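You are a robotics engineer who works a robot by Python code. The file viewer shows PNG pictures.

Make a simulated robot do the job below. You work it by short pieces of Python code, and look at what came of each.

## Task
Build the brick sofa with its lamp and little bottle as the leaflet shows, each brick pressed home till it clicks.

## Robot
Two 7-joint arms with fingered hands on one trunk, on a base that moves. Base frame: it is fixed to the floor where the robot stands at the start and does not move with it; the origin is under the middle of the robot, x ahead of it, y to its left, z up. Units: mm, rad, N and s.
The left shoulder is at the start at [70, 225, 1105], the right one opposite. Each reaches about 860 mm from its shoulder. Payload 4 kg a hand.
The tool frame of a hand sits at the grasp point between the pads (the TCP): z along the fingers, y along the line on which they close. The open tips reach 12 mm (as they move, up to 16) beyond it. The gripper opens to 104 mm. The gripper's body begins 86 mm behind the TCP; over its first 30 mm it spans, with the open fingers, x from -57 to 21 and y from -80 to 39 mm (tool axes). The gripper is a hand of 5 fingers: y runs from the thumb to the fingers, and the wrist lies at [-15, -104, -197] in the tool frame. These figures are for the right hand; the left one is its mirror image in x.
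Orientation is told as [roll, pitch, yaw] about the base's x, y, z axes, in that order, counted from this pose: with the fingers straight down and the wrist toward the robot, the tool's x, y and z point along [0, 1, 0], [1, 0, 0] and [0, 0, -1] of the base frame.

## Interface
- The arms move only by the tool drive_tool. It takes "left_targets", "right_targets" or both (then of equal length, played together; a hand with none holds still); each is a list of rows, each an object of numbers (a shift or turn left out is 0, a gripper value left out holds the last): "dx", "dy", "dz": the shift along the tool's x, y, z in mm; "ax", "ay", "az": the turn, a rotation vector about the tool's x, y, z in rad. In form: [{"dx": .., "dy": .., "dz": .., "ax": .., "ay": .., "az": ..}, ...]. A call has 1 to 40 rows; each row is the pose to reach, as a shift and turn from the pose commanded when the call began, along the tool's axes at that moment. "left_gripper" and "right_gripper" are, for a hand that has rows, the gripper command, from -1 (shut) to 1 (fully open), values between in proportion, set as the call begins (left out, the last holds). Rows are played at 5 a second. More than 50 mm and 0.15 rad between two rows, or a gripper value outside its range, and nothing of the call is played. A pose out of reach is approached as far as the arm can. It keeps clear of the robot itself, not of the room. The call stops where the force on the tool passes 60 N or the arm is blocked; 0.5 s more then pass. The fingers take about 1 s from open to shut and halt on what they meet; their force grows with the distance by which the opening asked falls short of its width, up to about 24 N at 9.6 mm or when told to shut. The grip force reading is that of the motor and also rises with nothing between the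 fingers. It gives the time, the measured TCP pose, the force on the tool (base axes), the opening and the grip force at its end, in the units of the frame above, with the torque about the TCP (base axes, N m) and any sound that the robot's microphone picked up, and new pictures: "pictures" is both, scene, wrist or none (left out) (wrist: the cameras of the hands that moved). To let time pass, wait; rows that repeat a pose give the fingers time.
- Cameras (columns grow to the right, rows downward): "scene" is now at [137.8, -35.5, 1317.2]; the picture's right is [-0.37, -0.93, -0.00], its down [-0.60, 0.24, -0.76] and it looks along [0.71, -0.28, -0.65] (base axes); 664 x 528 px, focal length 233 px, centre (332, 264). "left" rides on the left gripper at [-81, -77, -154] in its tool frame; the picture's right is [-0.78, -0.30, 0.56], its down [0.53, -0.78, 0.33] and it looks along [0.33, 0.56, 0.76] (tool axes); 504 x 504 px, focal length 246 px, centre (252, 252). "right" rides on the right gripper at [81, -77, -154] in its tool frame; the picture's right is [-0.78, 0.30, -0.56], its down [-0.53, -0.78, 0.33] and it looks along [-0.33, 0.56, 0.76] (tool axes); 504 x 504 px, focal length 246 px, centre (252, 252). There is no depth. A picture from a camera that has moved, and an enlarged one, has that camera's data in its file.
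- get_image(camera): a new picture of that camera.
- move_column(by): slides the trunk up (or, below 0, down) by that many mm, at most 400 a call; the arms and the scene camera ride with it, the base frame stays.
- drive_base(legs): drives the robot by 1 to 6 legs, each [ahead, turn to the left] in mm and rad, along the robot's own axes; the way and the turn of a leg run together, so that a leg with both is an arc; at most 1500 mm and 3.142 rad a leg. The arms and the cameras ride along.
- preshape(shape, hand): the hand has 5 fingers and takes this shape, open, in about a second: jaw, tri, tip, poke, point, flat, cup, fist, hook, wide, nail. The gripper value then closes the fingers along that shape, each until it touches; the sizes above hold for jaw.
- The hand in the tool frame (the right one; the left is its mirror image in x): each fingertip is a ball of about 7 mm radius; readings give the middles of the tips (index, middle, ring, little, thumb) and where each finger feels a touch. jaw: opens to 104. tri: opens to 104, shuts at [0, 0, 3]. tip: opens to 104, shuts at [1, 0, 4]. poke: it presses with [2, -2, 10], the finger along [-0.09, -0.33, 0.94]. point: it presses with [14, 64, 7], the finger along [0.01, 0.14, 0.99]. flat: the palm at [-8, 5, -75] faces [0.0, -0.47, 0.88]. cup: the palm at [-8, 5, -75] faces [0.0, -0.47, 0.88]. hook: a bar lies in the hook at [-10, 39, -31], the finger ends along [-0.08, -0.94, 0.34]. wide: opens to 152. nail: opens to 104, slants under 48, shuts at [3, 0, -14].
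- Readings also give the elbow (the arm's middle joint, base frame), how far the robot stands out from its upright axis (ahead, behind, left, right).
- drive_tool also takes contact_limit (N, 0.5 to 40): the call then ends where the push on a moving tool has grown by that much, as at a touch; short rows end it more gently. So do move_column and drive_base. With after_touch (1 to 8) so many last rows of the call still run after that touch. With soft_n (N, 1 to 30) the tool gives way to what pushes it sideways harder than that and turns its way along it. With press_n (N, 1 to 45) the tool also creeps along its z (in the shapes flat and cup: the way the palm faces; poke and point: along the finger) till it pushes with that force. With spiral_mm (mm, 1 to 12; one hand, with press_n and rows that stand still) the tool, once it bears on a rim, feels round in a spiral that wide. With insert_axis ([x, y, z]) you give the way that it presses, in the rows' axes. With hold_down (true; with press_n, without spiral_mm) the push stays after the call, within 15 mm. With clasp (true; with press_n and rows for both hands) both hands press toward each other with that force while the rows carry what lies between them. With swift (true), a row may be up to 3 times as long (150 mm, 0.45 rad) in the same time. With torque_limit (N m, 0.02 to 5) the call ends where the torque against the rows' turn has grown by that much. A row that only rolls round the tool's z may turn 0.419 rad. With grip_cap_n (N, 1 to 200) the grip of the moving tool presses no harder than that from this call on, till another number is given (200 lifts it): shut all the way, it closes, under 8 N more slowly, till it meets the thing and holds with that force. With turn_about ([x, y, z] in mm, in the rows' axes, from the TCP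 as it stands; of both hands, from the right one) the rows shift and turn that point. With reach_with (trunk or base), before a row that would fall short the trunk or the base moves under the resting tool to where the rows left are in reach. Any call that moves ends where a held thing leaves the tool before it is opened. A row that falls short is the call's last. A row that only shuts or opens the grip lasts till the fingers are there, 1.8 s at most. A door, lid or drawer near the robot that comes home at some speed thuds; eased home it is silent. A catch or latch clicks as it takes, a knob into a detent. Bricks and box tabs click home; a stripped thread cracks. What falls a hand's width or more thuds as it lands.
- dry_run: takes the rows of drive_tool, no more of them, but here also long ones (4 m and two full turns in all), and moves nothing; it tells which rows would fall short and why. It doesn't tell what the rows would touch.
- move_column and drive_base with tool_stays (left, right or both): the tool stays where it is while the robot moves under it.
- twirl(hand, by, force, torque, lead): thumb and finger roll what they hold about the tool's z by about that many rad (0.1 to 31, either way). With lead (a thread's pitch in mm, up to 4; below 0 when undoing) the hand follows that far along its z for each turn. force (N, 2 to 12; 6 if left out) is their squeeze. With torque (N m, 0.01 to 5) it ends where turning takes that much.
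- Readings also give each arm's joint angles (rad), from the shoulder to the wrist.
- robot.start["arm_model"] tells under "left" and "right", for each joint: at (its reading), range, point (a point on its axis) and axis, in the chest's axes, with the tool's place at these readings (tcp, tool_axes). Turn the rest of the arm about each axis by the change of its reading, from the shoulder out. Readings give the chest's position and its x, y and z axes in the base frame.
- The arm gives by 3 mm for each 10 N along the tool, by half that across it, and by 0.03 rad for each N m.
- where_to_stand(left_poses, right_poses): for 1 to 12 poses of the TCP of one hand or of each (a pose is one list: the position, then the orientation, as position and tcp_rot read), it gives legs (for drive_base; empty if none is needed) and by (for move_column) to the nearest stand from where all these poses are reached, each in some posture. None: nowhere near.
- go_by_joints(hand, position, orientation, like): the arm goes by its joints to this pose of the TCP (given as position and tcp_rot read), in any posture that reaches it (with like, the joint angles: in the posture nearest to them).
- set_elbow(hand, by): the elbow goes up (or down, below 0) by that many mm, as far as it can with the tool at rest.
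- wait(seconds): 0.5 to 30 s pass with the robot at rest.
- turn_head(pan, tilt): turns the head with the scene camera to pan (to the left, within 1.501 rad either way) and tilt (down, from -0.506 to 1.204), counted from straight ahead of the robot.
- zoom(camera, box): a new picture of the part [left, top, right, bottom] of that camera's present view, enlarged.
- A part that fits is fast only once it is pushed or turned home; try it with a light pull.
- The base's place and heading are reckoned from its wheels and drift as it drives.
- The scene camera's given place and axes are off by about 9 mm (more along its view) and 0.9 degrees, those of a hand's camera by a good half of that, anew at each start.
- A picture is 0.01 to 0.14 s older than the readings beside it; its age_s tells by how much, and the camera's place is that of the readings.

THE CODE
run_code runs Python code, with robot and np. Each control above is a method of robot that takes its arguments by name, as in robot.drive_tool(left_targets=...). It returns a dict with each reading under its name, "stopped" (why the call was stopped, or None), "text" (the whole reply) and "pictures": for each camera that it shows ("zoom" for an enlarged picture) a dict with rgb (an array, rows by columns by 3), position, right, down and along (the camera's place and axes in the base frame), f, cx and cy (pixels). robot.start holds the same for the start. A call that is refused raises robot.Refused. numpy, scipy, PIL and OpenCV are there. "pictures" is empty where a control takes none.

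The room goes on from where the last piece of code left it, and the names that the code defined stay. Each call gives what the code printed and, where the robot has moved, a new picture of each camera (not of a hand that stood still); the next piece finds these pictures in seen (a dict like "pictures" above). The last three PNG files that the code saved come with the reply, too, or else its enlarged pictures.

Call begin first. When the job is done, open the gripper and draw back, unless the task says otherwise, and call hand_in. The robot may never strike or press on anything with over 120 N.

Request:
begin()

```text
The code runs in /workdir/runs/start0.
clock: 0.0
left_position: [523.3, 69.4, 1038.9]
left_tcp_rot: [-0.002, 0.0, 0.001]
left_contact_force: [-0.6, -0.6, 0.0]
left_torque: [-0.01, -0.04, 0.05]
left_width: 103.8
left_grip_force: 0.0
left_shape: jaw
left_fingertips: [[-6.1, 58.0, 3.1], [10.7, 59.0, 3.4], [27.2, 59.8, -0.6], [42.8, 56.9, -18.5], [1.0, -58.7, 1.3]]
left_joint angles: [1.372, 0.382, -0.899, 1.927, 0.873, -2.011, 1.11]
left_elbow: [378.6, 330.9, 1055.7]
right_position: [380.4, -370.1, 1030.8]
right_tcp_rot: [0.001, 0.001, 0.0]
right_contact_force: [0.4, 0.8, -0.2]
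right_torque: [-0.02, -0.03, 0.0]
right_width: 103.7
right_grip_force: 0.1
right_shape: jaw
right_fingertips: [[6.1, 58.2, 3.2], [-10.9, 58.4, 4.1], [-28.0, 58.9, 0.0], [-42.4, 56.7, -19.1], [0.4, -58.9, 2.3]]
right_joint angles: [0.586, 2.121, -0.368, 2.334, 1.737, -0.901, 0.616]
right_elbow: [-6.3, -510.2, 1254.1]
trunk travel left (down, up): [-600.0, 340.0]
robot x, y, heading: [2.4, -1.9, -0.0]
stands out: [599.0, 270.0, 407.0, 590.0]
chest position: [-0.1, 0.2, 1105.4]
chest axes: [[1.0, 0.0, -0.0001], [0.0, 1.0, 0.0001], [0.0001, -0.0001, 1.0]]
head pan, tilt: [-0.384, 0.707]
at 0 s; pictures: scene, right, left
```

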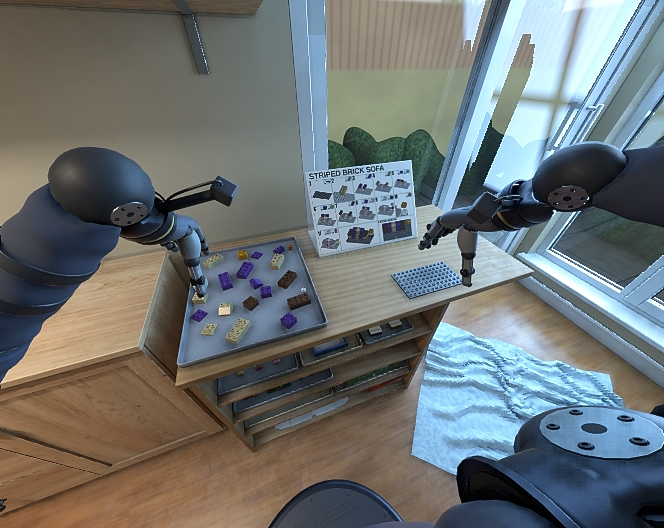

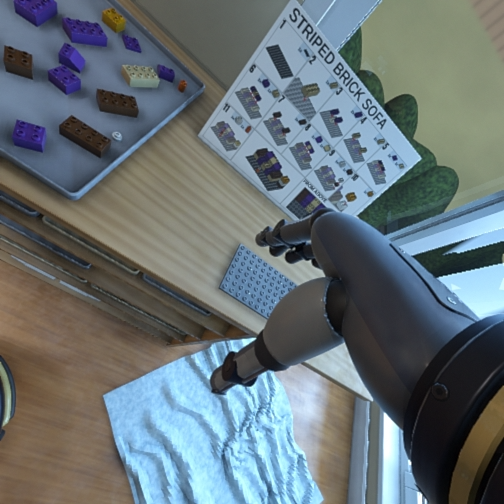

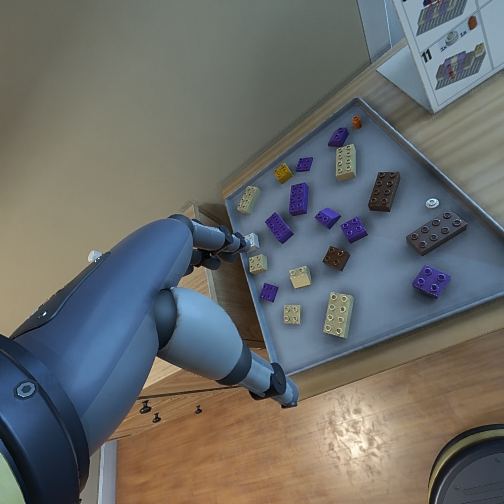

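```python
from PIL import Image
import cv2, json
print(robot.start.keys())
print(json.dumps(robot.start["arm_model"]))
def save(p,name,scale=1):
    im=Image.fromarray(np.asarray(p['rgb']).astype(np.uint8))
    if scale!=1: im=im.resize((int(im.width*scale),int(im.height*scale)),Image.LANCZOS)
    im.save(name)
r=robot.zoom(camera='scene',box=[295,150,425,265]); print(r['text']); z=r['pictures']['zoom']; print(z['rgb'].shape); save(z,'a.png')
r=robot.zoom(camera='right',box=[195,0,425,230]); save(r['pictures']['zoom'],'b.png')
r=robot.zoom(camera='left',box=[215,90,504,380]); save(r['pictures']['zoom'],'c.png')
```

```text
dict_keys(['stopped', 'text', 'clock', 'left_position', 'left_tcp_rot', 'left_contact_force', 'left_torque', 'left_width', 'left_grip_force', 'left_shape', 'left_fingertips', 'left_joint angles', 'left_elbow', 'right_position', 'right_tcp_rot', 'right_contact_force', 'right_torque', 'right_width', 'right_grip_force', 'right_shape', 'right_fingertips', 'right_joint angles', 'right_elbow', 'trunk travel left (down, up)', 'robot x, y, heading', 'stands out', 'chest position', 'chest axes', 'head pan, tilt', 'pictures', 'arm_model'])
{"left": {"at": [1.37183, 0.38135, -0.89919, 1.92719, 0.87197, -2.0101, 1.1102], "range": [[-1.15192, 2.96706], [-0.40143, 2.56563], [-2.56563, 2.56563], [0.03491, 2.51327], [-2.86234, 2.86234], [-2.00713, 2.00713], [-3.00197, 3.00197]], "point": [[69.8, 155.1, 0.1], [69.8, 225.1, 0.0], [159.9, 262.0, -18.1], [378.3, 333.4, -49.4], [404.7, 254.9, 8.7], [418.5, 84.0, 131.4], [451.6, 84.0, 87.5]], "axis": [[0.0, -1.0, 0.0001], [0.1974, 0.0001, 0.9803], [-0.9099, -0.3722, 0.1833], [0.0725, -0.5777, -0.8131], [-0.0654, 0.8107, -0.5818], [-0.7153, -0.4446, -0.5391], [-0.6019, 0.0, 0.7986]], "slides": [false, false, false, false, false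, false, false], "tcp": [522.9, 69.0, -65.8], "tool_axes": [[-0.0002, 1.0, -0.0001], [1.0, 0.0002, 0.0001], [0.0001, -0.0001, -1.0]]}, "right": {"at": [0.58713, 2.1211, -0.36809, 2.33333, 1.7359, -0.90042, 0.61645], "range": [[-1.15192, 2.96706], [-0.40143, 2.56563], [-2.56563, 2.56563], [0.03491, 2.51327], [-2.86234, 2.86234], [-2.00713, 2.00713], [-3.00197, 3.00197]], "point": [[69.8, -154.9, 0.1], [69.8, -224.9, 0.1], [41.2, -309.2, 43.2], [-6.9, -509.9, 149.0], [89.8, -479.9, 147.9], [276.3, -384.5, 124.4], [309.4, -384.5, 80.5]], "axis": [[0.0, -1.0, 0.0001], [-0.8324, -0.0001, -0.5541], [-0.2898, -0.8523, 0.4354], [-0.1412, 0.488, 0.8613], [0.8847, 0.4526, -0.1115], [0.4614, -0.8163, 0.3474], [0.6016, 0.0001, -0.7988]], "slides": [false, false, false, false, false, false, false], "tcp": [380.7, -369.5, -72.9], "tool_axes": [[0.0004, 1.0, 0.0004], [1.0, -0.0004, -0.0003], [-0.0003, 0.0004, -1.0]]}}
4.59 times; it has an f, cx and cy of its own
(528, 664, 3)
at 0 s; pictures: a.png, b.png, c.png
```

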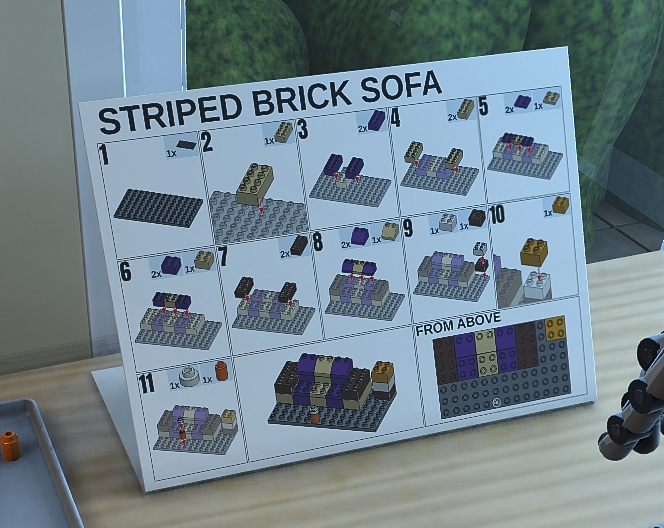

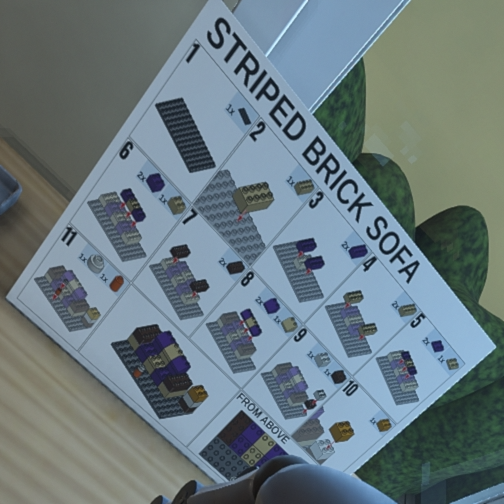

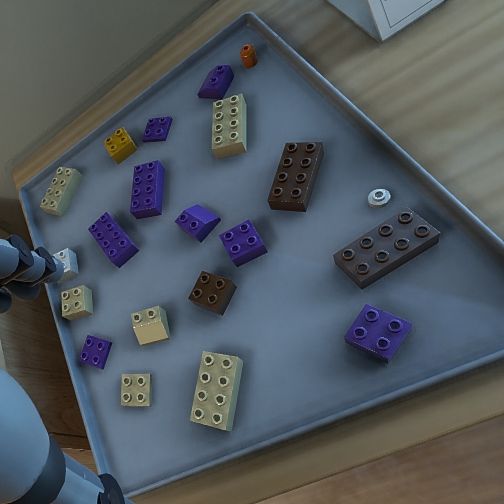

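```python
for i,b in enumerate([[310,170,365,214],[355,164,415,212],[315,205,375,253]]):
    r=robot.zoom(camera='scene',box=b); print(r['text']); z=r['pictures']['zoom']; save(z,'abc'[i]+'.png',1.5)
for k,v in robot.start['pictures'].items(): print(k,{a:b for a,b in v.items() if a!='rgb'})
```

```text
12.00 times; it has an f, cx and cy of its own
11.00 times; it has an f, cx and cy of its own
11.00 times; it has an f, cx and cy of its own
scene {'position': array([ 137.8,  -35.5, 1317.2]), 'right': array([-3.738e-01, -9.275e-01, -1.000e-04]), 'down': array([-0.6021,  0.2427, -0.7606]), 'along': array([ 0.7055, -0.2843, -0.6492]), 'f': 232.9, 'cx': 332.0, 'cy': 264.0, 'age_s': 0.029}
right {'position': array([ 305.1, -289.2, 1186.2]), 'right': array([ 0.2945, -0.7772,  0.5561]), 'down': array([-0.7781, -0.533 , -0.3327]), 'along': array([ 0.5549, -0.3346, -0.7617]), 'f': 246.2, 'cx': 252.0, 'cy': 252.0, 'age_s': 0.024}
left {'position': array([ 447.6,  -13.3, 1193.8]), 'right': array([-0.2966, -0.776 , -0.5566]), 'down': array([-0.7764,  0.5354, -0.3326]), 'along': array([ 0.5561,  0.3335, -0.7613]), 'f': 246.2, 'cx': 252.0, 'cy': 252.0, 'age_s': 0.03}
at 0 s; pictures: a.png, b.png, c.png
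```

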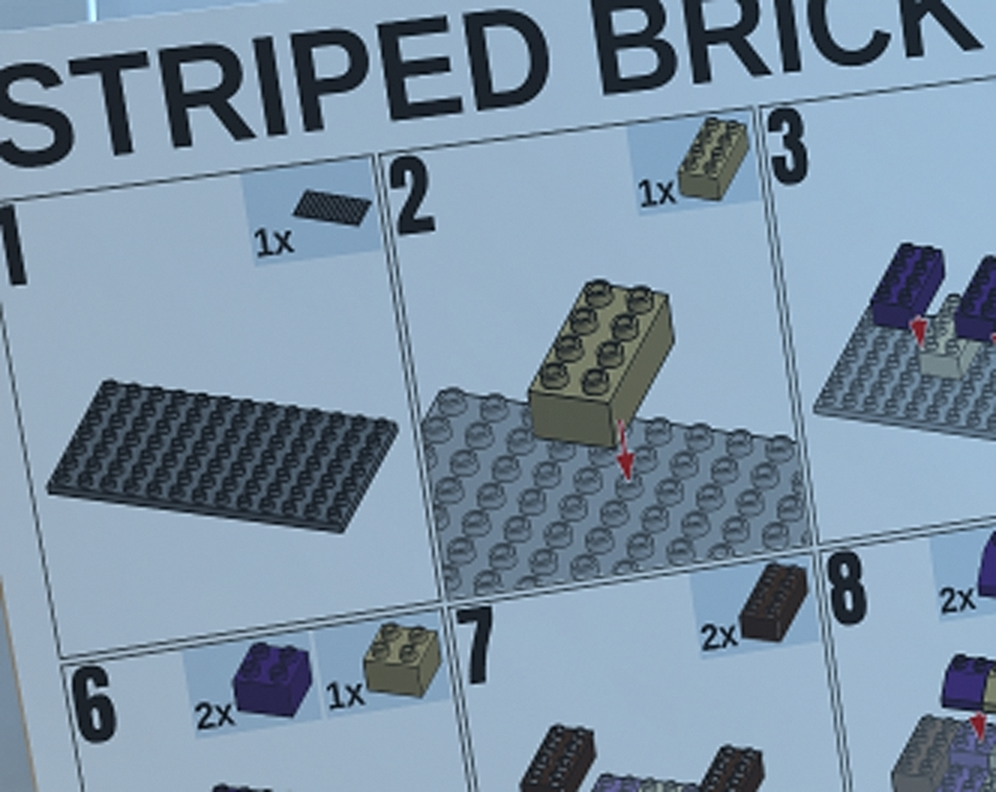

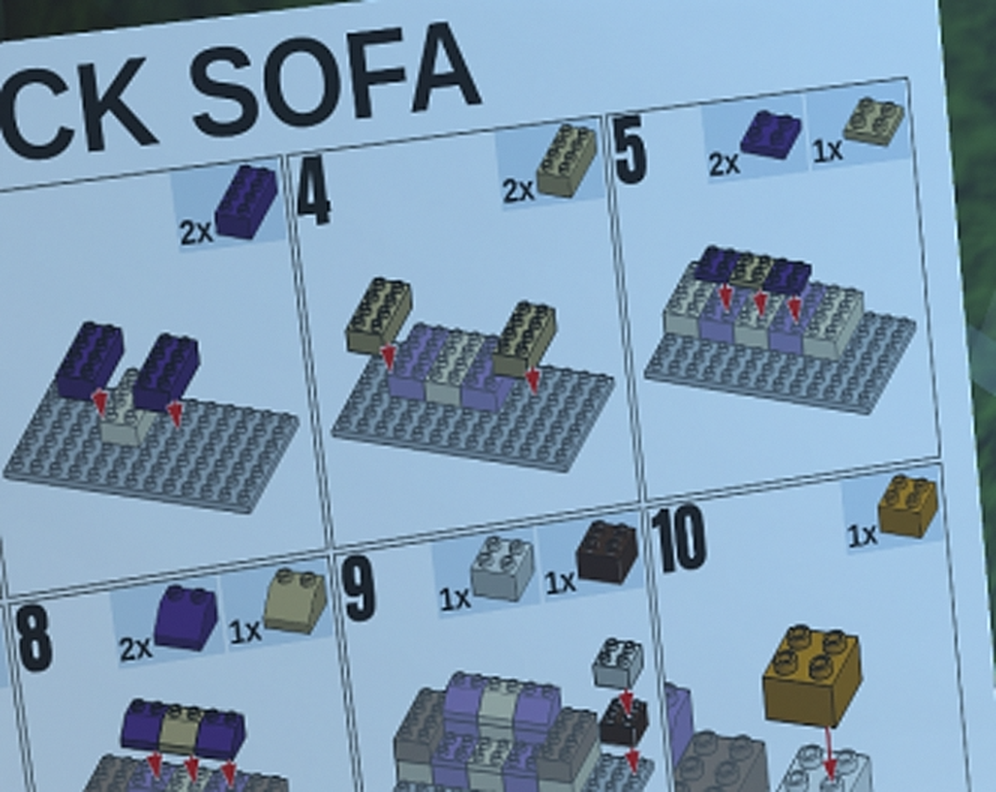

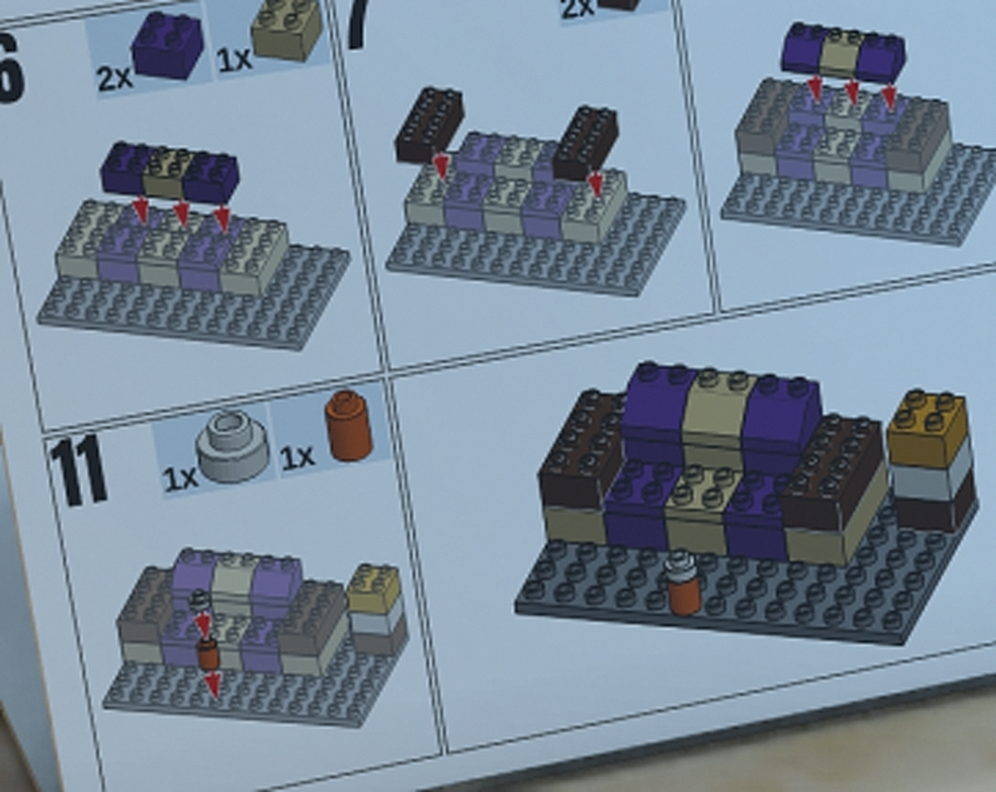

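```python
S0=robot.start['pictures']
def ray(p,u,v):
    d=np.array(p['along'])+np.array(p['right'])*(u-p['cx'])/p['f']+np.array(p['down'])*(v-p['cy'])/p['f']
    return np.array(p['position'],float),d/np.linalg.norm(d)
def tri(*obs):
    A=np.zeros((3,3));b=np.zeros(3);rs=[ray(*o) for o in obs]
    for o,d in rs:
        M=np.eye(3)-np.outer(d,d);A+=M;b+=M@o
    X=np.linalg.solve(A,b)
    return X,[round(float(np.linalg.norm(np.cross(X-o,d))),1) for o,d in rs]
def onz(p,u,v,z):
    o,d=ray(p,u,v); return o+d*(z-o[2])/d[2]
def proj(p,X):
    q=np.array(X,float)-np.array(p['position']); w=q@np.array(p['along'])
    return np.stack([p['cx']+p['f']*(q@np.array(p['right']))/w,p['cy']+p['f']*(q@np.array(p['down']))/w],-1)
np.set_printoptions(precision=2,suppress=True,linewidth=150)
print('white',tri((S0['scene'],303.5,290.5),(S0['left'],432.5,203),(S0['right'],117,135.5)))
print('orange',tri((S0['scene'],290,248),(S0['left'],357,122),(S0['right'],183,85)))
print('purple',tri((S0['scene'],289,319),(S0['left'],432,281),(S0['right'],29,134)))
print('plate corner',tri((S0['scene'],391,275),(S0['right'],241,243)),tri((S0['scene'],409,299),(S0['right'],220,286)))
print('leaflet',tri((S0['scene'],319.5,257),(S0['right'],198,135),(S0['left'],436,112)))
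r=robot.zoom(camera='scene',box=[375,208,420,244]); save(r['pictures']['zoom'],'a.png',1.5)
r=robot.zoom(camera='scene',box=[380,240,480,315]); save(r['pictures']['zoom'],'b.png',1.5)
r=robot.zoom(camera='scene',box=[170,230,340,370]); save(r['pictures']['zoom'],'c.png',1.5)
```

```text
white (array([ 630.88, -139.27,  789.66]), [2.7, 2.4, 5.0])
orange (array([ 857.77, -151.96,  795.16]), [4.8, 3.4, 7.2])
purple (array([531.49, -70.46, 801.26]), [0.3, 3.6, 3.7])
plate corner (array([ 604.33, -438.74,  773.8 ]), [3.7, 3.7]) (array([ 499.54, -438.84,  760.72]), [3.4, 3.4])
leaflet (array([ 767.42, -239.99,  790.09]), [2.4, 4.8, 2.3])
at 0 s; pictures: a.png, b.png, c.png
```

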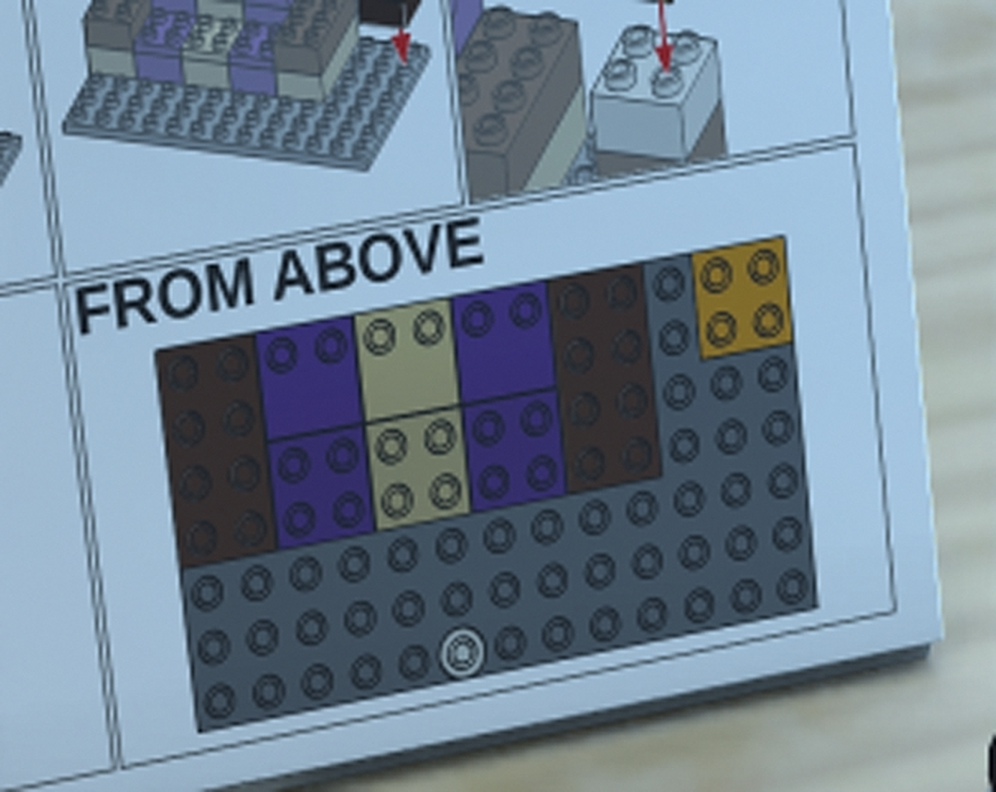

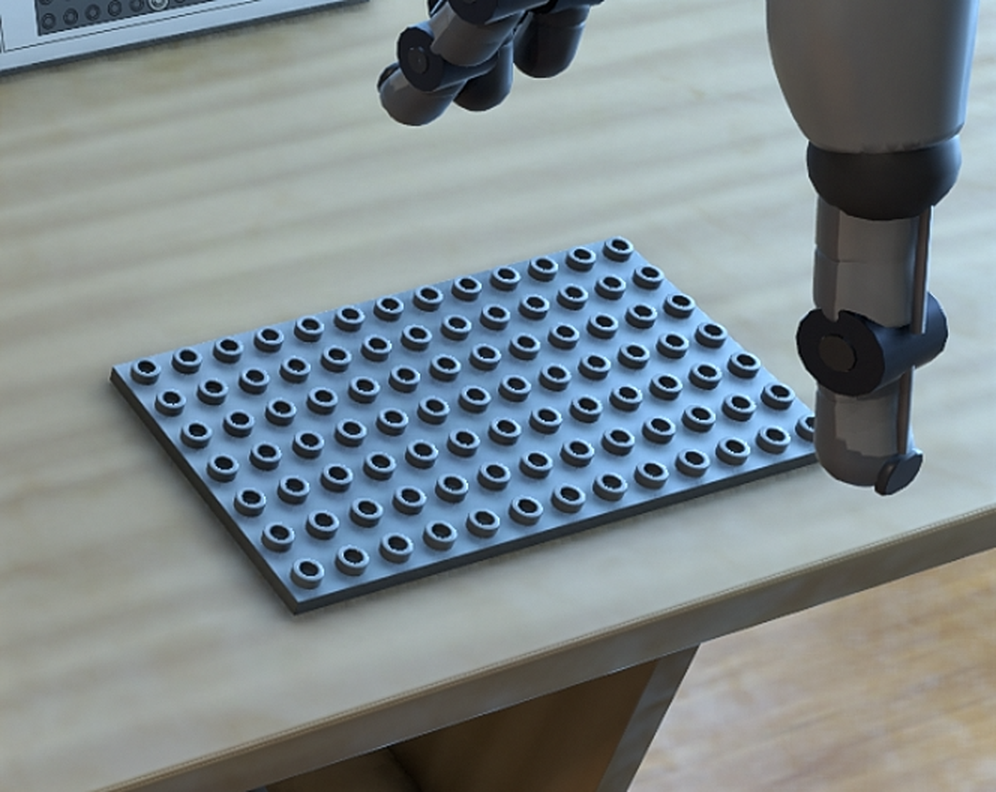

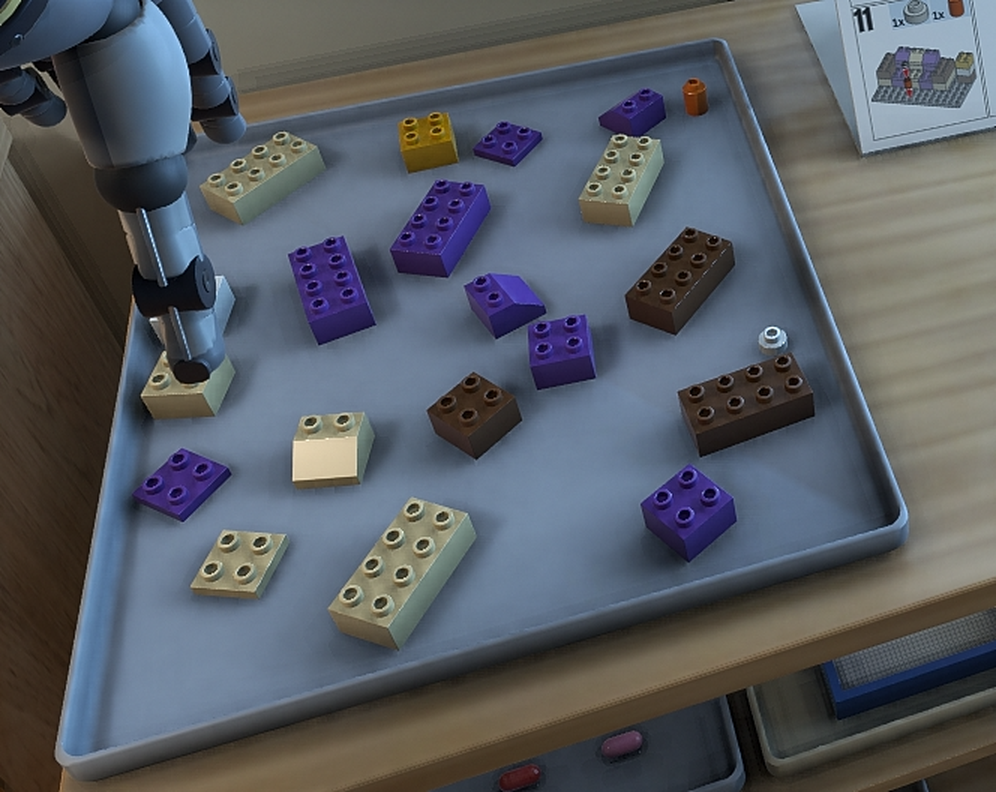

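```python
import time
from scipy.spatial.transform import Rotation as Rot
R0=np.array([[0,1,0],[1,0,0],[0,0,-1.]]).T
def rpy2R(r): return Rot.from_euler('xyz',r).as_matrix()@R0
def R2rpy(R): return Rot.from_matrix(R@R0.T).as_euler('xyz')
ST={'last':robot.start}
def upd(r):
    if 'right_position' in r or 'left_position' in r:
        d=dict(ST['last']); d.update(r); ST['last']=d
    return r
def pose(h):
    r=ST['last']; return np.array(r[h+'_position'],float),rpy2R(r[h+'_tcp_rot'])
def rows_to(p0,Ra,p1,Rb,step=40,astep=0.12,n=None):
    d=Ra.T@(np.array(p1,float)-p0); a=Rot.from_matrix(Ra.T@Rb).as_rotvec()
    if n is None: n=max(1,int(np.ceil(max(np.linalg.norm(d)/step,np.linalg.norm(a)/astep))))
    return [dict(zip(['dx','dy','dz','ax','ay','az'],[float(x) for x in np.r_[d,a]*(i+1)/n])) for i in range(n)]
def dry(h,p,rpy):
    p0,Ra=pose(h); r=robot.dry_run(**{h+'_targets':rows_to(p0,Ra,p,rpy2R(rpy),n=4)}); return r
s=S0['scene']
for n,uv in dict(trayFL=(179,366),trayFR=(326,325),trayBR=(296,238),plBL=(391,275),plFL=(409,299),plBR=(443,262),tabFL=(177,384),tabFR=(534,270)).items(): print(n,onz(s,*uv,780))
print(dry('right',[550,-540,830],[0,0,0])['text'])
print(dry('right',[550,-540,830],[0,0,1.57])['text'])
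print(dry('right',[600,100,810],[0,0,0])['text'])
print(dry('right',[850,-150,810],[0,0,0])['text'])
print(dry('right',[830,150,810],[0,0,0])['text'])
print(robot.where_to_stand(right_poses=[[550,-540,810,0,0,0],[600,-640,810,0,0,0],[850,-150,800,0,0,0],[600,100,800,0,0,0],[820,130,800,0,0,0.5]])['text'])
```

```text
trayFL [513.73 200.38 780.  ]
trayFR [ 490.76 -160.14  780.  ]
trayBR [ 928.45 -195.47  780.  ]
plBL [ 594.41 -433.65  780.  ]
plFL [ 483.56 -425.61  780.  ]
plBR [ 582.89 -644.34  780.  ]
tabFL [470.15 200.85 780.  ]
tabFR [ 431.57 -904.88  780.  ]
every row is in reach
right fingertips at the last pose, as now bent (base frame): [[608.0, -534.0, 828.0], [609.0, -551.0, 827.0], [609.0, -568.0, 831.0], [607.0, -583.0, 850.0], [491.0, -540.0, 829.0]]
right hand would fall short: row 4 (row 4: the arm is stretched; short by 10.0 mm and 0.035 rad; no clear posture reaches the last pose from here; it does with the base 100.0 mm ahead and 0.0 to the left; it does with the tool turned by [-0.524, 0.0, 0.0] rad about the base axes; with reach_with the robot looks for a place from which the rows are in reach)
right fingertips at the last pose, as now bent (base frame): [[545.0, -482.0, 828.0], [562.0, -481.0, 827.0], [579.0, -481.0, 831.0], [594.0, -483.0, 850.0], [550.0, -599.0, 829.0]]
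right hand would fall short: row 4 (row 4: the arm would meet the other arm; short by 82.0 mm and 0.0 rad; the last pose is in reach with the trunk moved by 50.0 mm; with reach_with the robot looks for a place from which the rows are in reach)
right fingertips at the last pose, as now bent (base frame): [[659.0, 106.0, 808.0], [660.0, 89.0, 807.0], [660.0, 72.0, 811.0], [658.0, 57.0, 830.0], [542.0, 100.0, 809.0]]
right hand would fall short: row 4 (row 4: the arm is stretched; short by 48.0 mm and 0.0 rad; no clear posture reaches the last pose from here; it does with the base 100.0 mm ahead and 0.0 to the left; with reach_with the robot looks for a place from which the rows are in reach)
right fingertips at the last pose, as now bent (base frame): [[909.0, -144.0, 808.0], [910.0, -161.0, 807.0], [910.0, -178.0, 811.0], [908.0, -193.0, 830.0], [792.0, -150.0, 809.0]]
right hand would fall short: row 4 (row 4: the arm is stretched; short by 122.0 mm and 0.0 rad; no clear posture reaches the last pose from here; it does with the base 300.0 mm ahead and 0.0 to the left; with reach_with the robot looks for a place from which the rows are in reach)
right fingertips at the last pose, as now bent (base frame): [[889.0, 156.0, 808.0], [890.0, 139.0, 807.0], [890.0, 122.0, 811.0], [888.0, 107.0, 830.0], [772.0, 150.0, 809.0]]
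legs: [[150.0, 0.0], [0.0, 0.262]]
by: -100.0
at 0 s; pictures: scene
```

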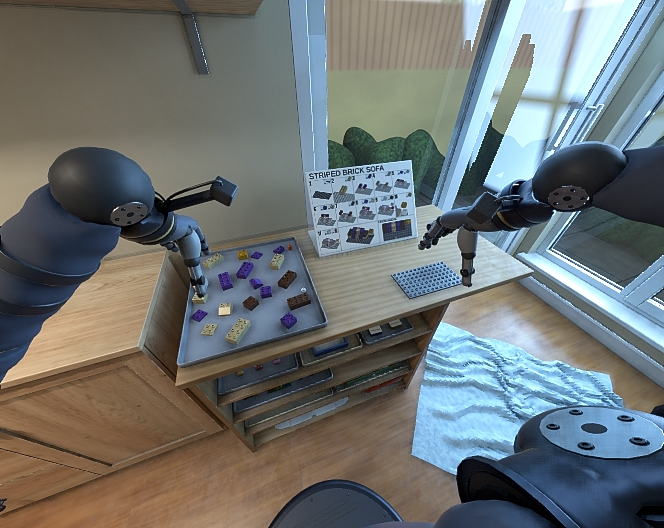

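```python
CMD={}
def brief(r,h):
    print(h,'p',r[h+'_position'],'rpy',r[h+'_tcp_rot'],'F',r[h+'_contact_force'],'w',r[h+'_width'],'g',r[h+'_grip_force'],'stop',r['stopped'], {k:v for k,v in r.items() if 'sound' in k or 'heard' in k})
def mv(h,p=None,rpy=None,R=None,grip=None,step=40,astep=0.12,quiet=False,n=None,**kw):
    p0,Ra=pose(h)
    if p is None: p=p0
    Rb=R if R is not None else (Ra if rpy is None else rpy2R(rpy))
    rows=rows_to(p0,Ra,p,Rb,step,astep,n)
    a={h+'_targets':rows}
    if grip is not None: a[h+'_gripper']=grip
    r=upd(robot.drive_tool(**a,**kw))
    if not quiet or r['stopped']: brief(r,h)
    return r
def img(c):
    r=robot.get_image(camera=c); return r['pictures'][c]
def zoom(c,box):
    return robot.zoom(camera=c,box=[float(b) for b in box])['pictures']['zoom']
print(dry('right',[600,-470,940],[0,-0.45,0.2])['text'])
r=mv('right',[600,-470,940],[0,-0.45,0.2]); print(r['text']); print(r.keys())
```

```text
every row is in reach
right fingertips at the last pose, as now bent (base frame): [[652.0, -453.0, 964.0], [656.0, -470.0, 963.0], [658.0, -487.0, 967.0], [651.0, -503.0, 983.0], [549.0, -480.0, 914.0]]
right p [599.8, -471.4, 941.7] rpy [0.003, -0.449, 0.202] F [-0.2, 0.5, -0.6] w 103.8 g 0.0 stop None {}
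clock: 2.0
left_position: [523.0, 69.6, 1039.0]
left_tcp_rot: [-0.002, 0.0, 0.001]
left_contact_force: [-0.6, 0.3, 0.3]
left_torque: [-0.02, -0.01, -0.03]
left_width: 103.8
left_grip_force: 0.1
left_shape: jaw
left_fingertips: [[-6.1, 58.0, 3.1], [10.7, 59.0, 3.4], [27.2, 59.8, -0.6], [42.8, 56.9, -18.5], [1.0, -58.7, 1.3]]
left_joint angles: [1.372, 0.38, -0.899, 1.927, 0.871, -2.009, 1.11]
left_elbow: [378.6, 330.9, 1055.7]
right_position: [599.8, -471.4, 941.7]
right_tcp_rot: [0.003, -0.449, 0.202]
right_contact_force: [-0.2, 0.5, -0.6]
right_torque: [-0.01, -0.03, 0.01]
right_width: 103.8
right_grip_force: 0.0
right_shape: jaw
right_fingertips: [[6.1, 58.2, 3.2], [-10.9, 58.4, 4.1], [-28.0, 58.9, 0.0], [-42.4, 56.7, -19.1], [0.4, -58.9, 2.3]]
right_joint angles: [0.48, 1.384, -0.415, 1.641, 1.508, -0.562, -0.108]
right_elbow: [116.6, -549.7, 1051.6]
right joints allow a turn about the tool's z of: [0.0, -2.618]
trunk travel left (down, up): [-600.0, 340.0]
robot x, y, heading: [2.4, -1.9, -0.0]
stands out: [667.0, 270.0, 407.0, 609.0]
chest position: [-0.5, 1.0, 1104.7]
chest axes: [[1.0, 0.0, 0.0004], [0.0, 1.0, -0.0002], [-0.0004, 0.0002, 1.0]]
head pan, tilt: [-0.384, 0.707]
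dict_keys(['stopped', 'text', 'clock', 'left_position', 'left_tcp_rot', 'left_contact_force', 'left_torque', 'left_width', 'left_grip_force', 'left_shape', 'left_fingertips', 'left_joint angles', 'left_elbow', 'right_position', 'right_tcp_rot', 'right_contact_force', 'right_torque', 'right_width', 'right_grip_force', 'right_shape', 'right_fingertips', 'right_joint angles', 'right_elbow', "right joints allow a turn about the tool's z of", 'trunk travel left (down, up)', 'robot x, y, heading', 'stands out', 'chest position', 'chest axes', 'head pan, tilt', 'pictures'])
at 2 s; pictures: scene, right
```

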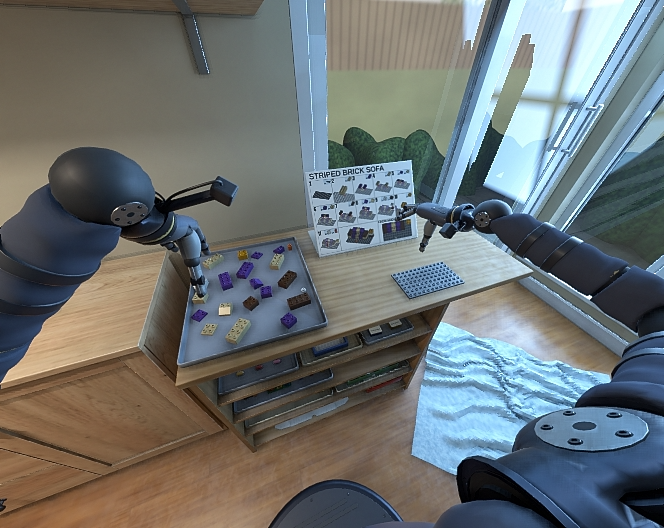

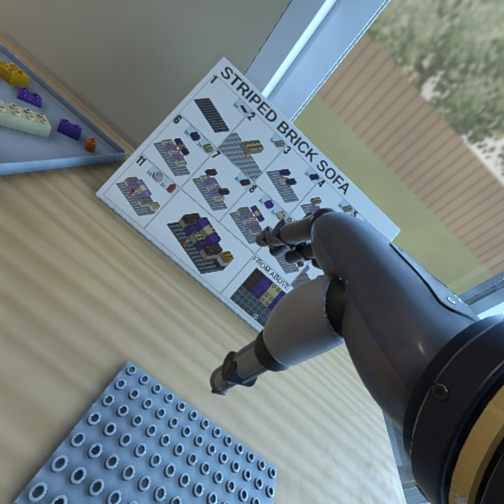

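```python
p=seen['right']
sc=seen['scene']
LF=[tri((sc,303.5,172.5),(p,224,57),(S0['right'],295,-1))[0],tri((sc,319.5,257),(p,96,194),(S0['right'],198,135))[0],tri((sc,411.5,160),(p,401,232),(S0['right'],422,161))[0]]
print(LF)
print(dry('right',[640,-620,930],[0,-0.45,0.2])['text'])
r=mv('right',[640,-620,930],[0,-0.45,0.2])
def rect(cam,O,ex,ey,W,H,s,maxbox=None):
    # rectified view of plane patch, origin O (top-left), ex right, ey down, in mm, s px/mm
    p=img(cam)
    C=np.array([O,O+ex*W,O+ey*H,O+ex*W+ey*H]); uv=proj(p,C)
    lo=uv.min(0);hi=uv.max(0)
    hh,ww=p['rgb'].shape[:2]
    lo=np.maximum(lo,0);hi=np.minimum(hi,[ww,hh])
    z=zoom(cam,[lo[0],lo[1],hi[0],hi[1]])
    return warp(z,O,ex,ey,W,H,s)
def warp(z,O,ex,ey,W,H,s):
    gx,gy=np.meshgrid((np.arange(int(W*s))+.5)/s,(np.arange(int(H*s))+.5)/s)
    X=O+gx[...,None]*ex+gy[...,None]*ey
    uv=(proj(z,X)-0.5).astype(np.float32)
    return cv2.remap(np.asarray(z['rgb']).astype(np.uint8),uv[...,0],uv[...,1],cv2.INTER_CUBIC)
ex=LF[2]-LF[0];LW=np.linalg.norm(ex);ex/=LW; ey=LF[1]-LF[0];LH=np.linalg.norm(ey);ey/=LH; print(LW,LH)
lex,ley=ex,ey
Image.fromarray(rect('right',LF[0],ex,ey,LW,LH,2.5)).save('a.png')
```

```text
[array([ 927.9 , -251.27, 1041.28]), array([ 778.23, -241.81,  783.77]), array([ 888.47, -663.93, 1043.39])]
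every row is in reach
right fingertips at the last pose, as now bent (base frame): [[691.0, -602.0, 953.0], [696.0, -618.0, 952.0], [698.0, -635.0, 956.0], [691.0, -652.0, 972.0], [589.0, -629.0, 903.0]]
right p [639.9, -619.2, 930.3] rpy [-0.004, -0.449, 0.2] F [-0.5, 0.7, -0.1] w 103.8 g 0.0 stop None {}
414.542988917975 297.99750287008743
at 3 s; pictures: scene, right, a.png
```

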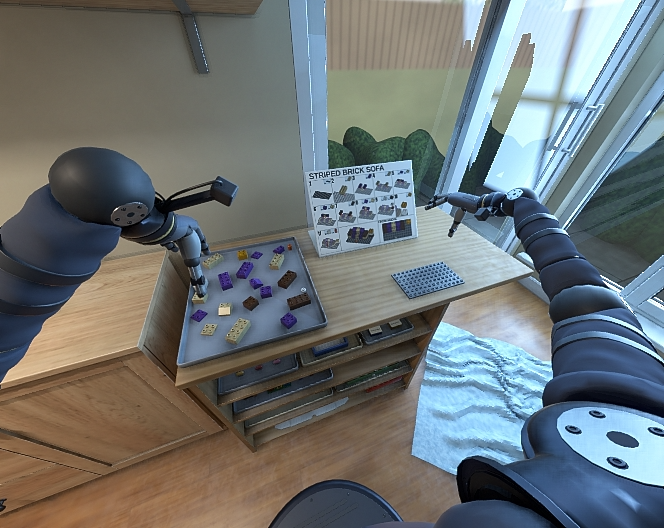

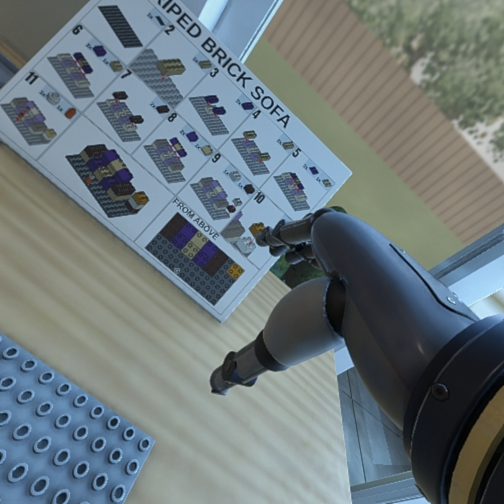

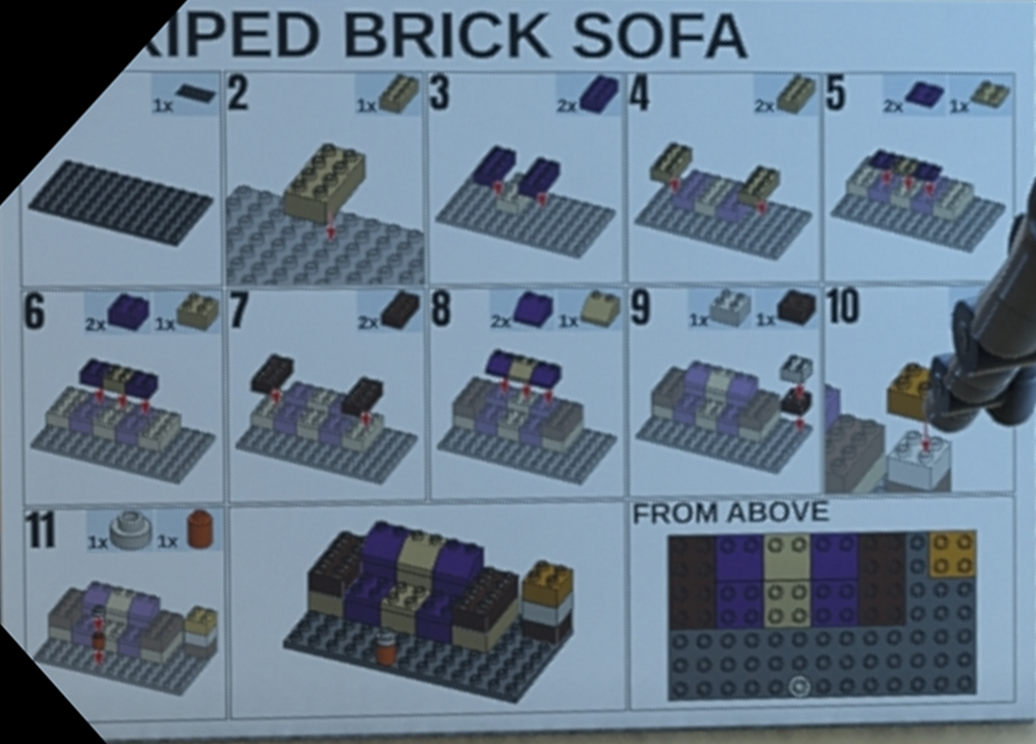

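```python
def lf(x0,y0,x1,y1,s=8,cam='right'):
    return rect(cam,LF[0]+lex*x0/2.5+ley*y0/2.5,lex,ley,(x1-x0)/2.5,(y1-y0)/2.5,s)
a=[lf(825,125,1015,270,10),lf(22,345,212,490,10)]
Image.fromarray(np.hstack(a)).save('a.png')
a=[lf(230,345,420,490,10),lf(430,345,620,490,10)]
Image.fromarray(np.hstack(a)).save('b.png')
Image.fromarray(lf(270,510,590,715,9)).save('c.png')
```

```text
at 3 s; pictures: a.png, b.png, c.png
```

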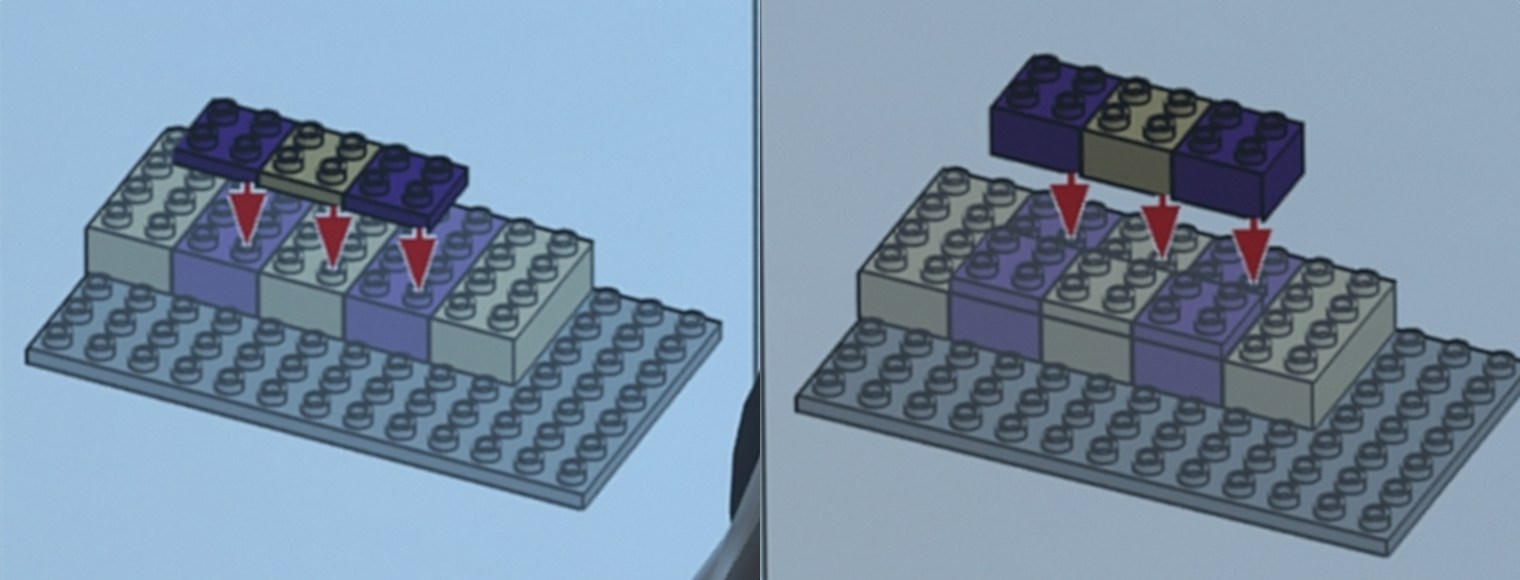

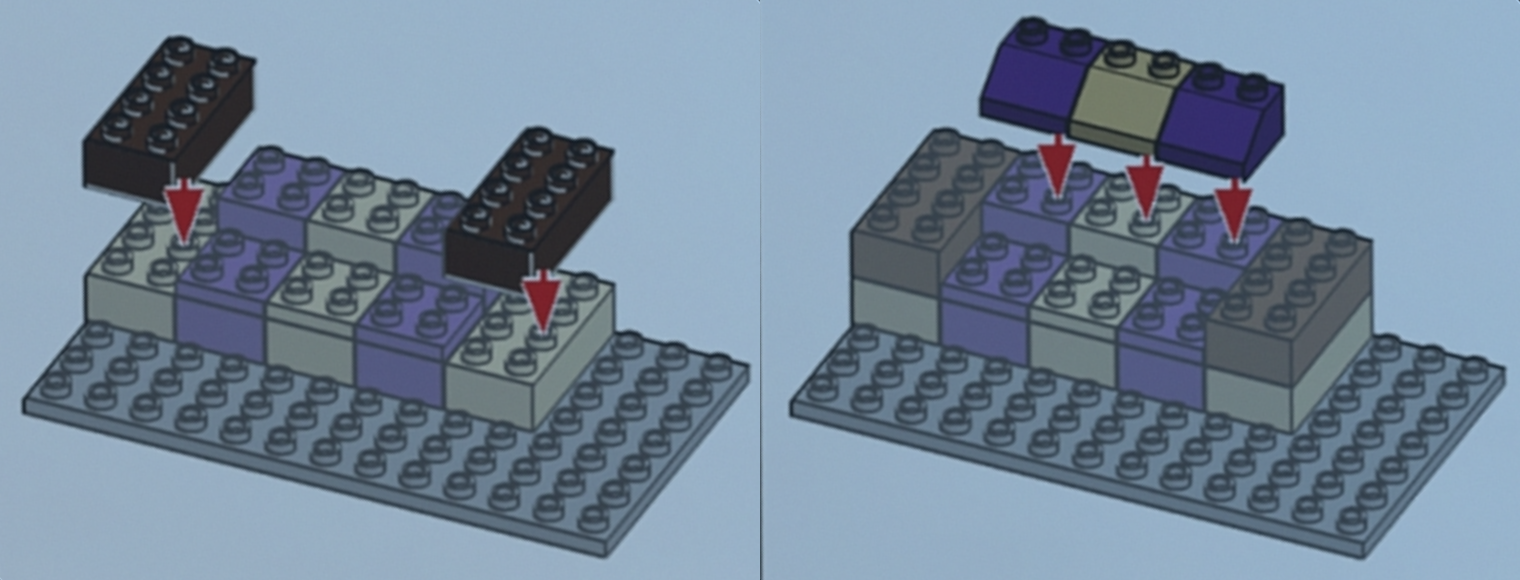

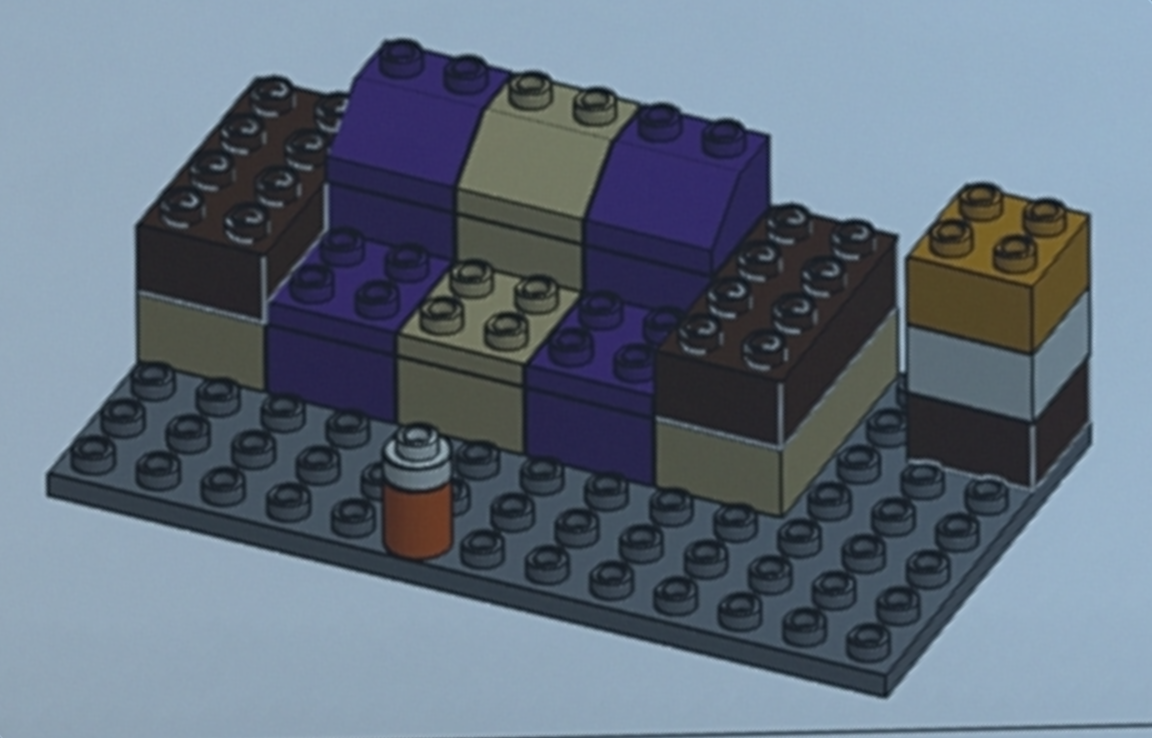

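```python
r=mv('right',[430,-450,1020],[0,0,0])
for t in [[300,330,1080],[280,400,1050],[350,350,1100]]:
    print(t,dry('left',t,[0,0,0])['text'])
    print(t,dry('left',t,[0,0,-0.6])['text'])
s=S0['scene']
for z in (0,200,300): print(z,onz(s,335,480,z),onz(s,270,525,z),onz(s,403,520,z))
print(onz(s,252,452,0),onz(s,408,388,0),onz(s,228,430,0))
print('counter',onz(s,140,348,900),onz(s,162,254,900))
r=robot.turn_head(pan=0.3,tilt=1.0)
```

```text
right p [427.6, -449.5, 1020.5] rpy [-0.005, -0.001, -0.006] F [0.2, -0.6, 0.3] w 103.8 g 0.1 stop None {}
[300, 330, 1080] every row is in reach
left fingertips at the last pose, as now bent (base frame): [[358.0, 323.0, 1078.0], [359.0, 340.0, 1077.0], [360.0, 357.0, 1081.0], [357.0, 372.0, 1100.0], [241.0, 330.0, 1079.0]]
[300, 330, 1080] every row is in reach
left fingertips at the last pose, as now bent (base frame): [[345.0, 292.0, 1077.0], [355.0, 305.0, 1076.0], [365.0, 319.0, 1081.0], [371.0, 333.0, 1100.0], [251.0, 363.0, 1079.0]]
[280, 400, 1050] every row is in reach
left fingertips at the last pose, as now bent (base frame): [[338.0, 394.0, 1048.0], [339.0, 411.0, 1047.0], [340.0, 428.0, 1051.0], [337.0, 442.0, 1070.0], [221.0, 400.0, 1049.0]]
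[280, 400, 1050] every row is in reach
left fingertips at the last pose, as now bent (base frame): [[325.0, 362.0, 1048.0], [335.0, 375.0, 1047.0], [345.0, 389.0, 1051.0], [351.0, 403.0, 1070.0], [231.0, 433.0, 1049.0]]
[350, 350, 1100] every row is in reach
left fingertips at the last pose, as now bent (base frame): [[408.0, 343.0, 1098.0], [409.0, 360.0, 1097.0], [410.0, 377.0, 1101.0], [407.0, 392.0, 1120.0], [291.0, 350.0, 1099.0]]
[350, 350, 1100] every row is in reach
left fingertips at the last pose, as now bent (base frame): [[395.0, 312.0, 1098.0], [405.0, 325.0, 1097.0], [415.0, 339.0, 1101.0], [421.0, 353.0, 1120.0], [301.0, 383.0, 1099.0]]
0 [ 276.15 -104.69    0.  ] [252.07 170.29   0.  ] [  75.48 -301.8     0.  ]
200 [255.14 -94.19 200.  ] [234.72 139.04 200.  ] [  84.94 -261.37  200.  ]
300 [244.64 -88.93 300.  ] [226.05 123.42 300.  ] [  89.67 -241.15  300.  ]
[500.57 204.56   0.  ] [ 466.36 -607.45    0.  ] [627.93 299.37   0.  ]
counter [497.65 221.05 900.  ] [817.4  223.22 900.  ]
at 7 s; pictures: scene, right
```

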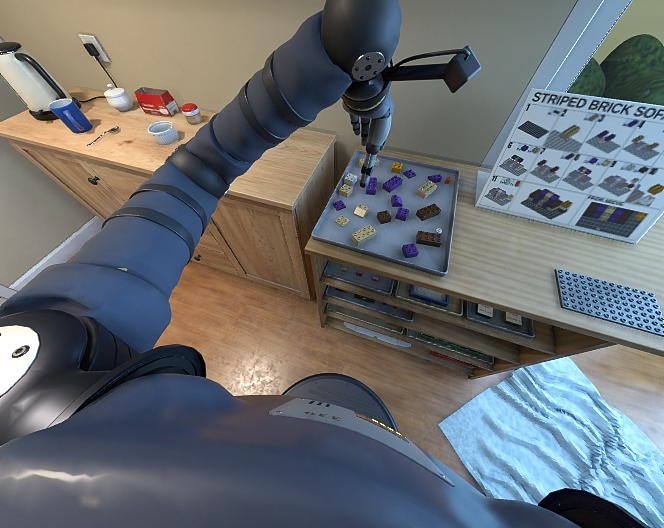

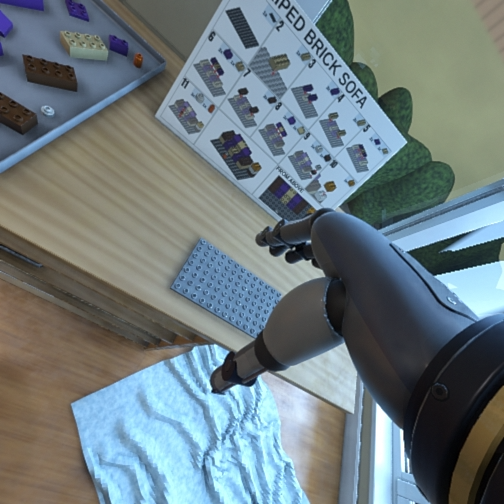

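```python
print(onz(S0['scene'],411,457,0),onz(S0['scene'],440,321,0))
r=mv('left',[280,420,1100],[0,0,0]); print(r['left_elbow'],r['left_joint angles'])
r=upd(robot.drive_base(legs=[[130,0]])); print(r['text'])
r=robot.turn_head(pan=-0.5,tilt=0.9)
```

```text
[ 219.91 -445.      0.  ] [  744.53 -1068.26     0.  ]
left p [279.1, 420.6, 1098.6] rpy [-0.003, -0.002, -0.001] F [0.5, -0.3, 0.7] w 103.8 g 0.1 stop None {}
[-49.7, 534.1, 1103.4] [1.702, 1.981, -0.85, 2.285, 1.878, -1.616, 0.384]
clock: 11.2
left_position: [407.6, 420.9, 1098.3]
left_tcp_rot: [-0.001, 0.0, 0.004]
left_contact_force: [-0.4, 0.1, -0.7]
left_torque: [0.0, -0.01, -0.02]
left_width: 103.8
left_grip_force: 0.1
left_shape: jaw
left_fingertips: [[-6.1, 58.0, 3.1], [10.7, 59.0, 3.4], [27.2, 59.8, -0.6], [42.8, 56.9, -18.5], [1.0, -58.7, 1.3]]
left_joint angles: [1.698, 1.977, -0.848, 2.285, 1.876, -1.62, 0.387]
left_elbow: [83.5, 535.5, 1101.7]
right_position: [560.4, -447.7, 1019.5]
right_tcp_rot: [-0.003, -0.003, -0.004]
right_contact_force: [0.3, 0.3, -0.3]
right_torque: [0.0, 0.0, -0.02]
right_width: 103.8
right_grip_force: 0.1
right_shape: jaw
right_fingertips: [[6.1, 58.2, 3.2], [-10.9, 58.4, 4.1], [-28.0, 58.9, 0.0], [-42.4, 56.7, -19.1], [0.4, -58.9, 2.3]]
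right_joint angles: [0.527, 2.002, -0.429, 2.054, 1.747, -0.902, 0.354]
right_elbow: [151.2, -528.8, 1225.2]
trunk travel left (down, up): [-599.0, 341.0]
robot x, y, heading: [131.4, 2.0, 0.006]
stands out: [504.0, 270.0, 607.0, 601.0]
chest position: [128.8, 0.3, 1103.5]
chest axes: [[1.0, 0.0027, 0.0008], [-0.0027, 1.0, 0.0], [-0.0008, 0.0, 1.0]]
head pan, tilt: [0.3, 1.0]
at 13 s; pictures: scene, right, left
```

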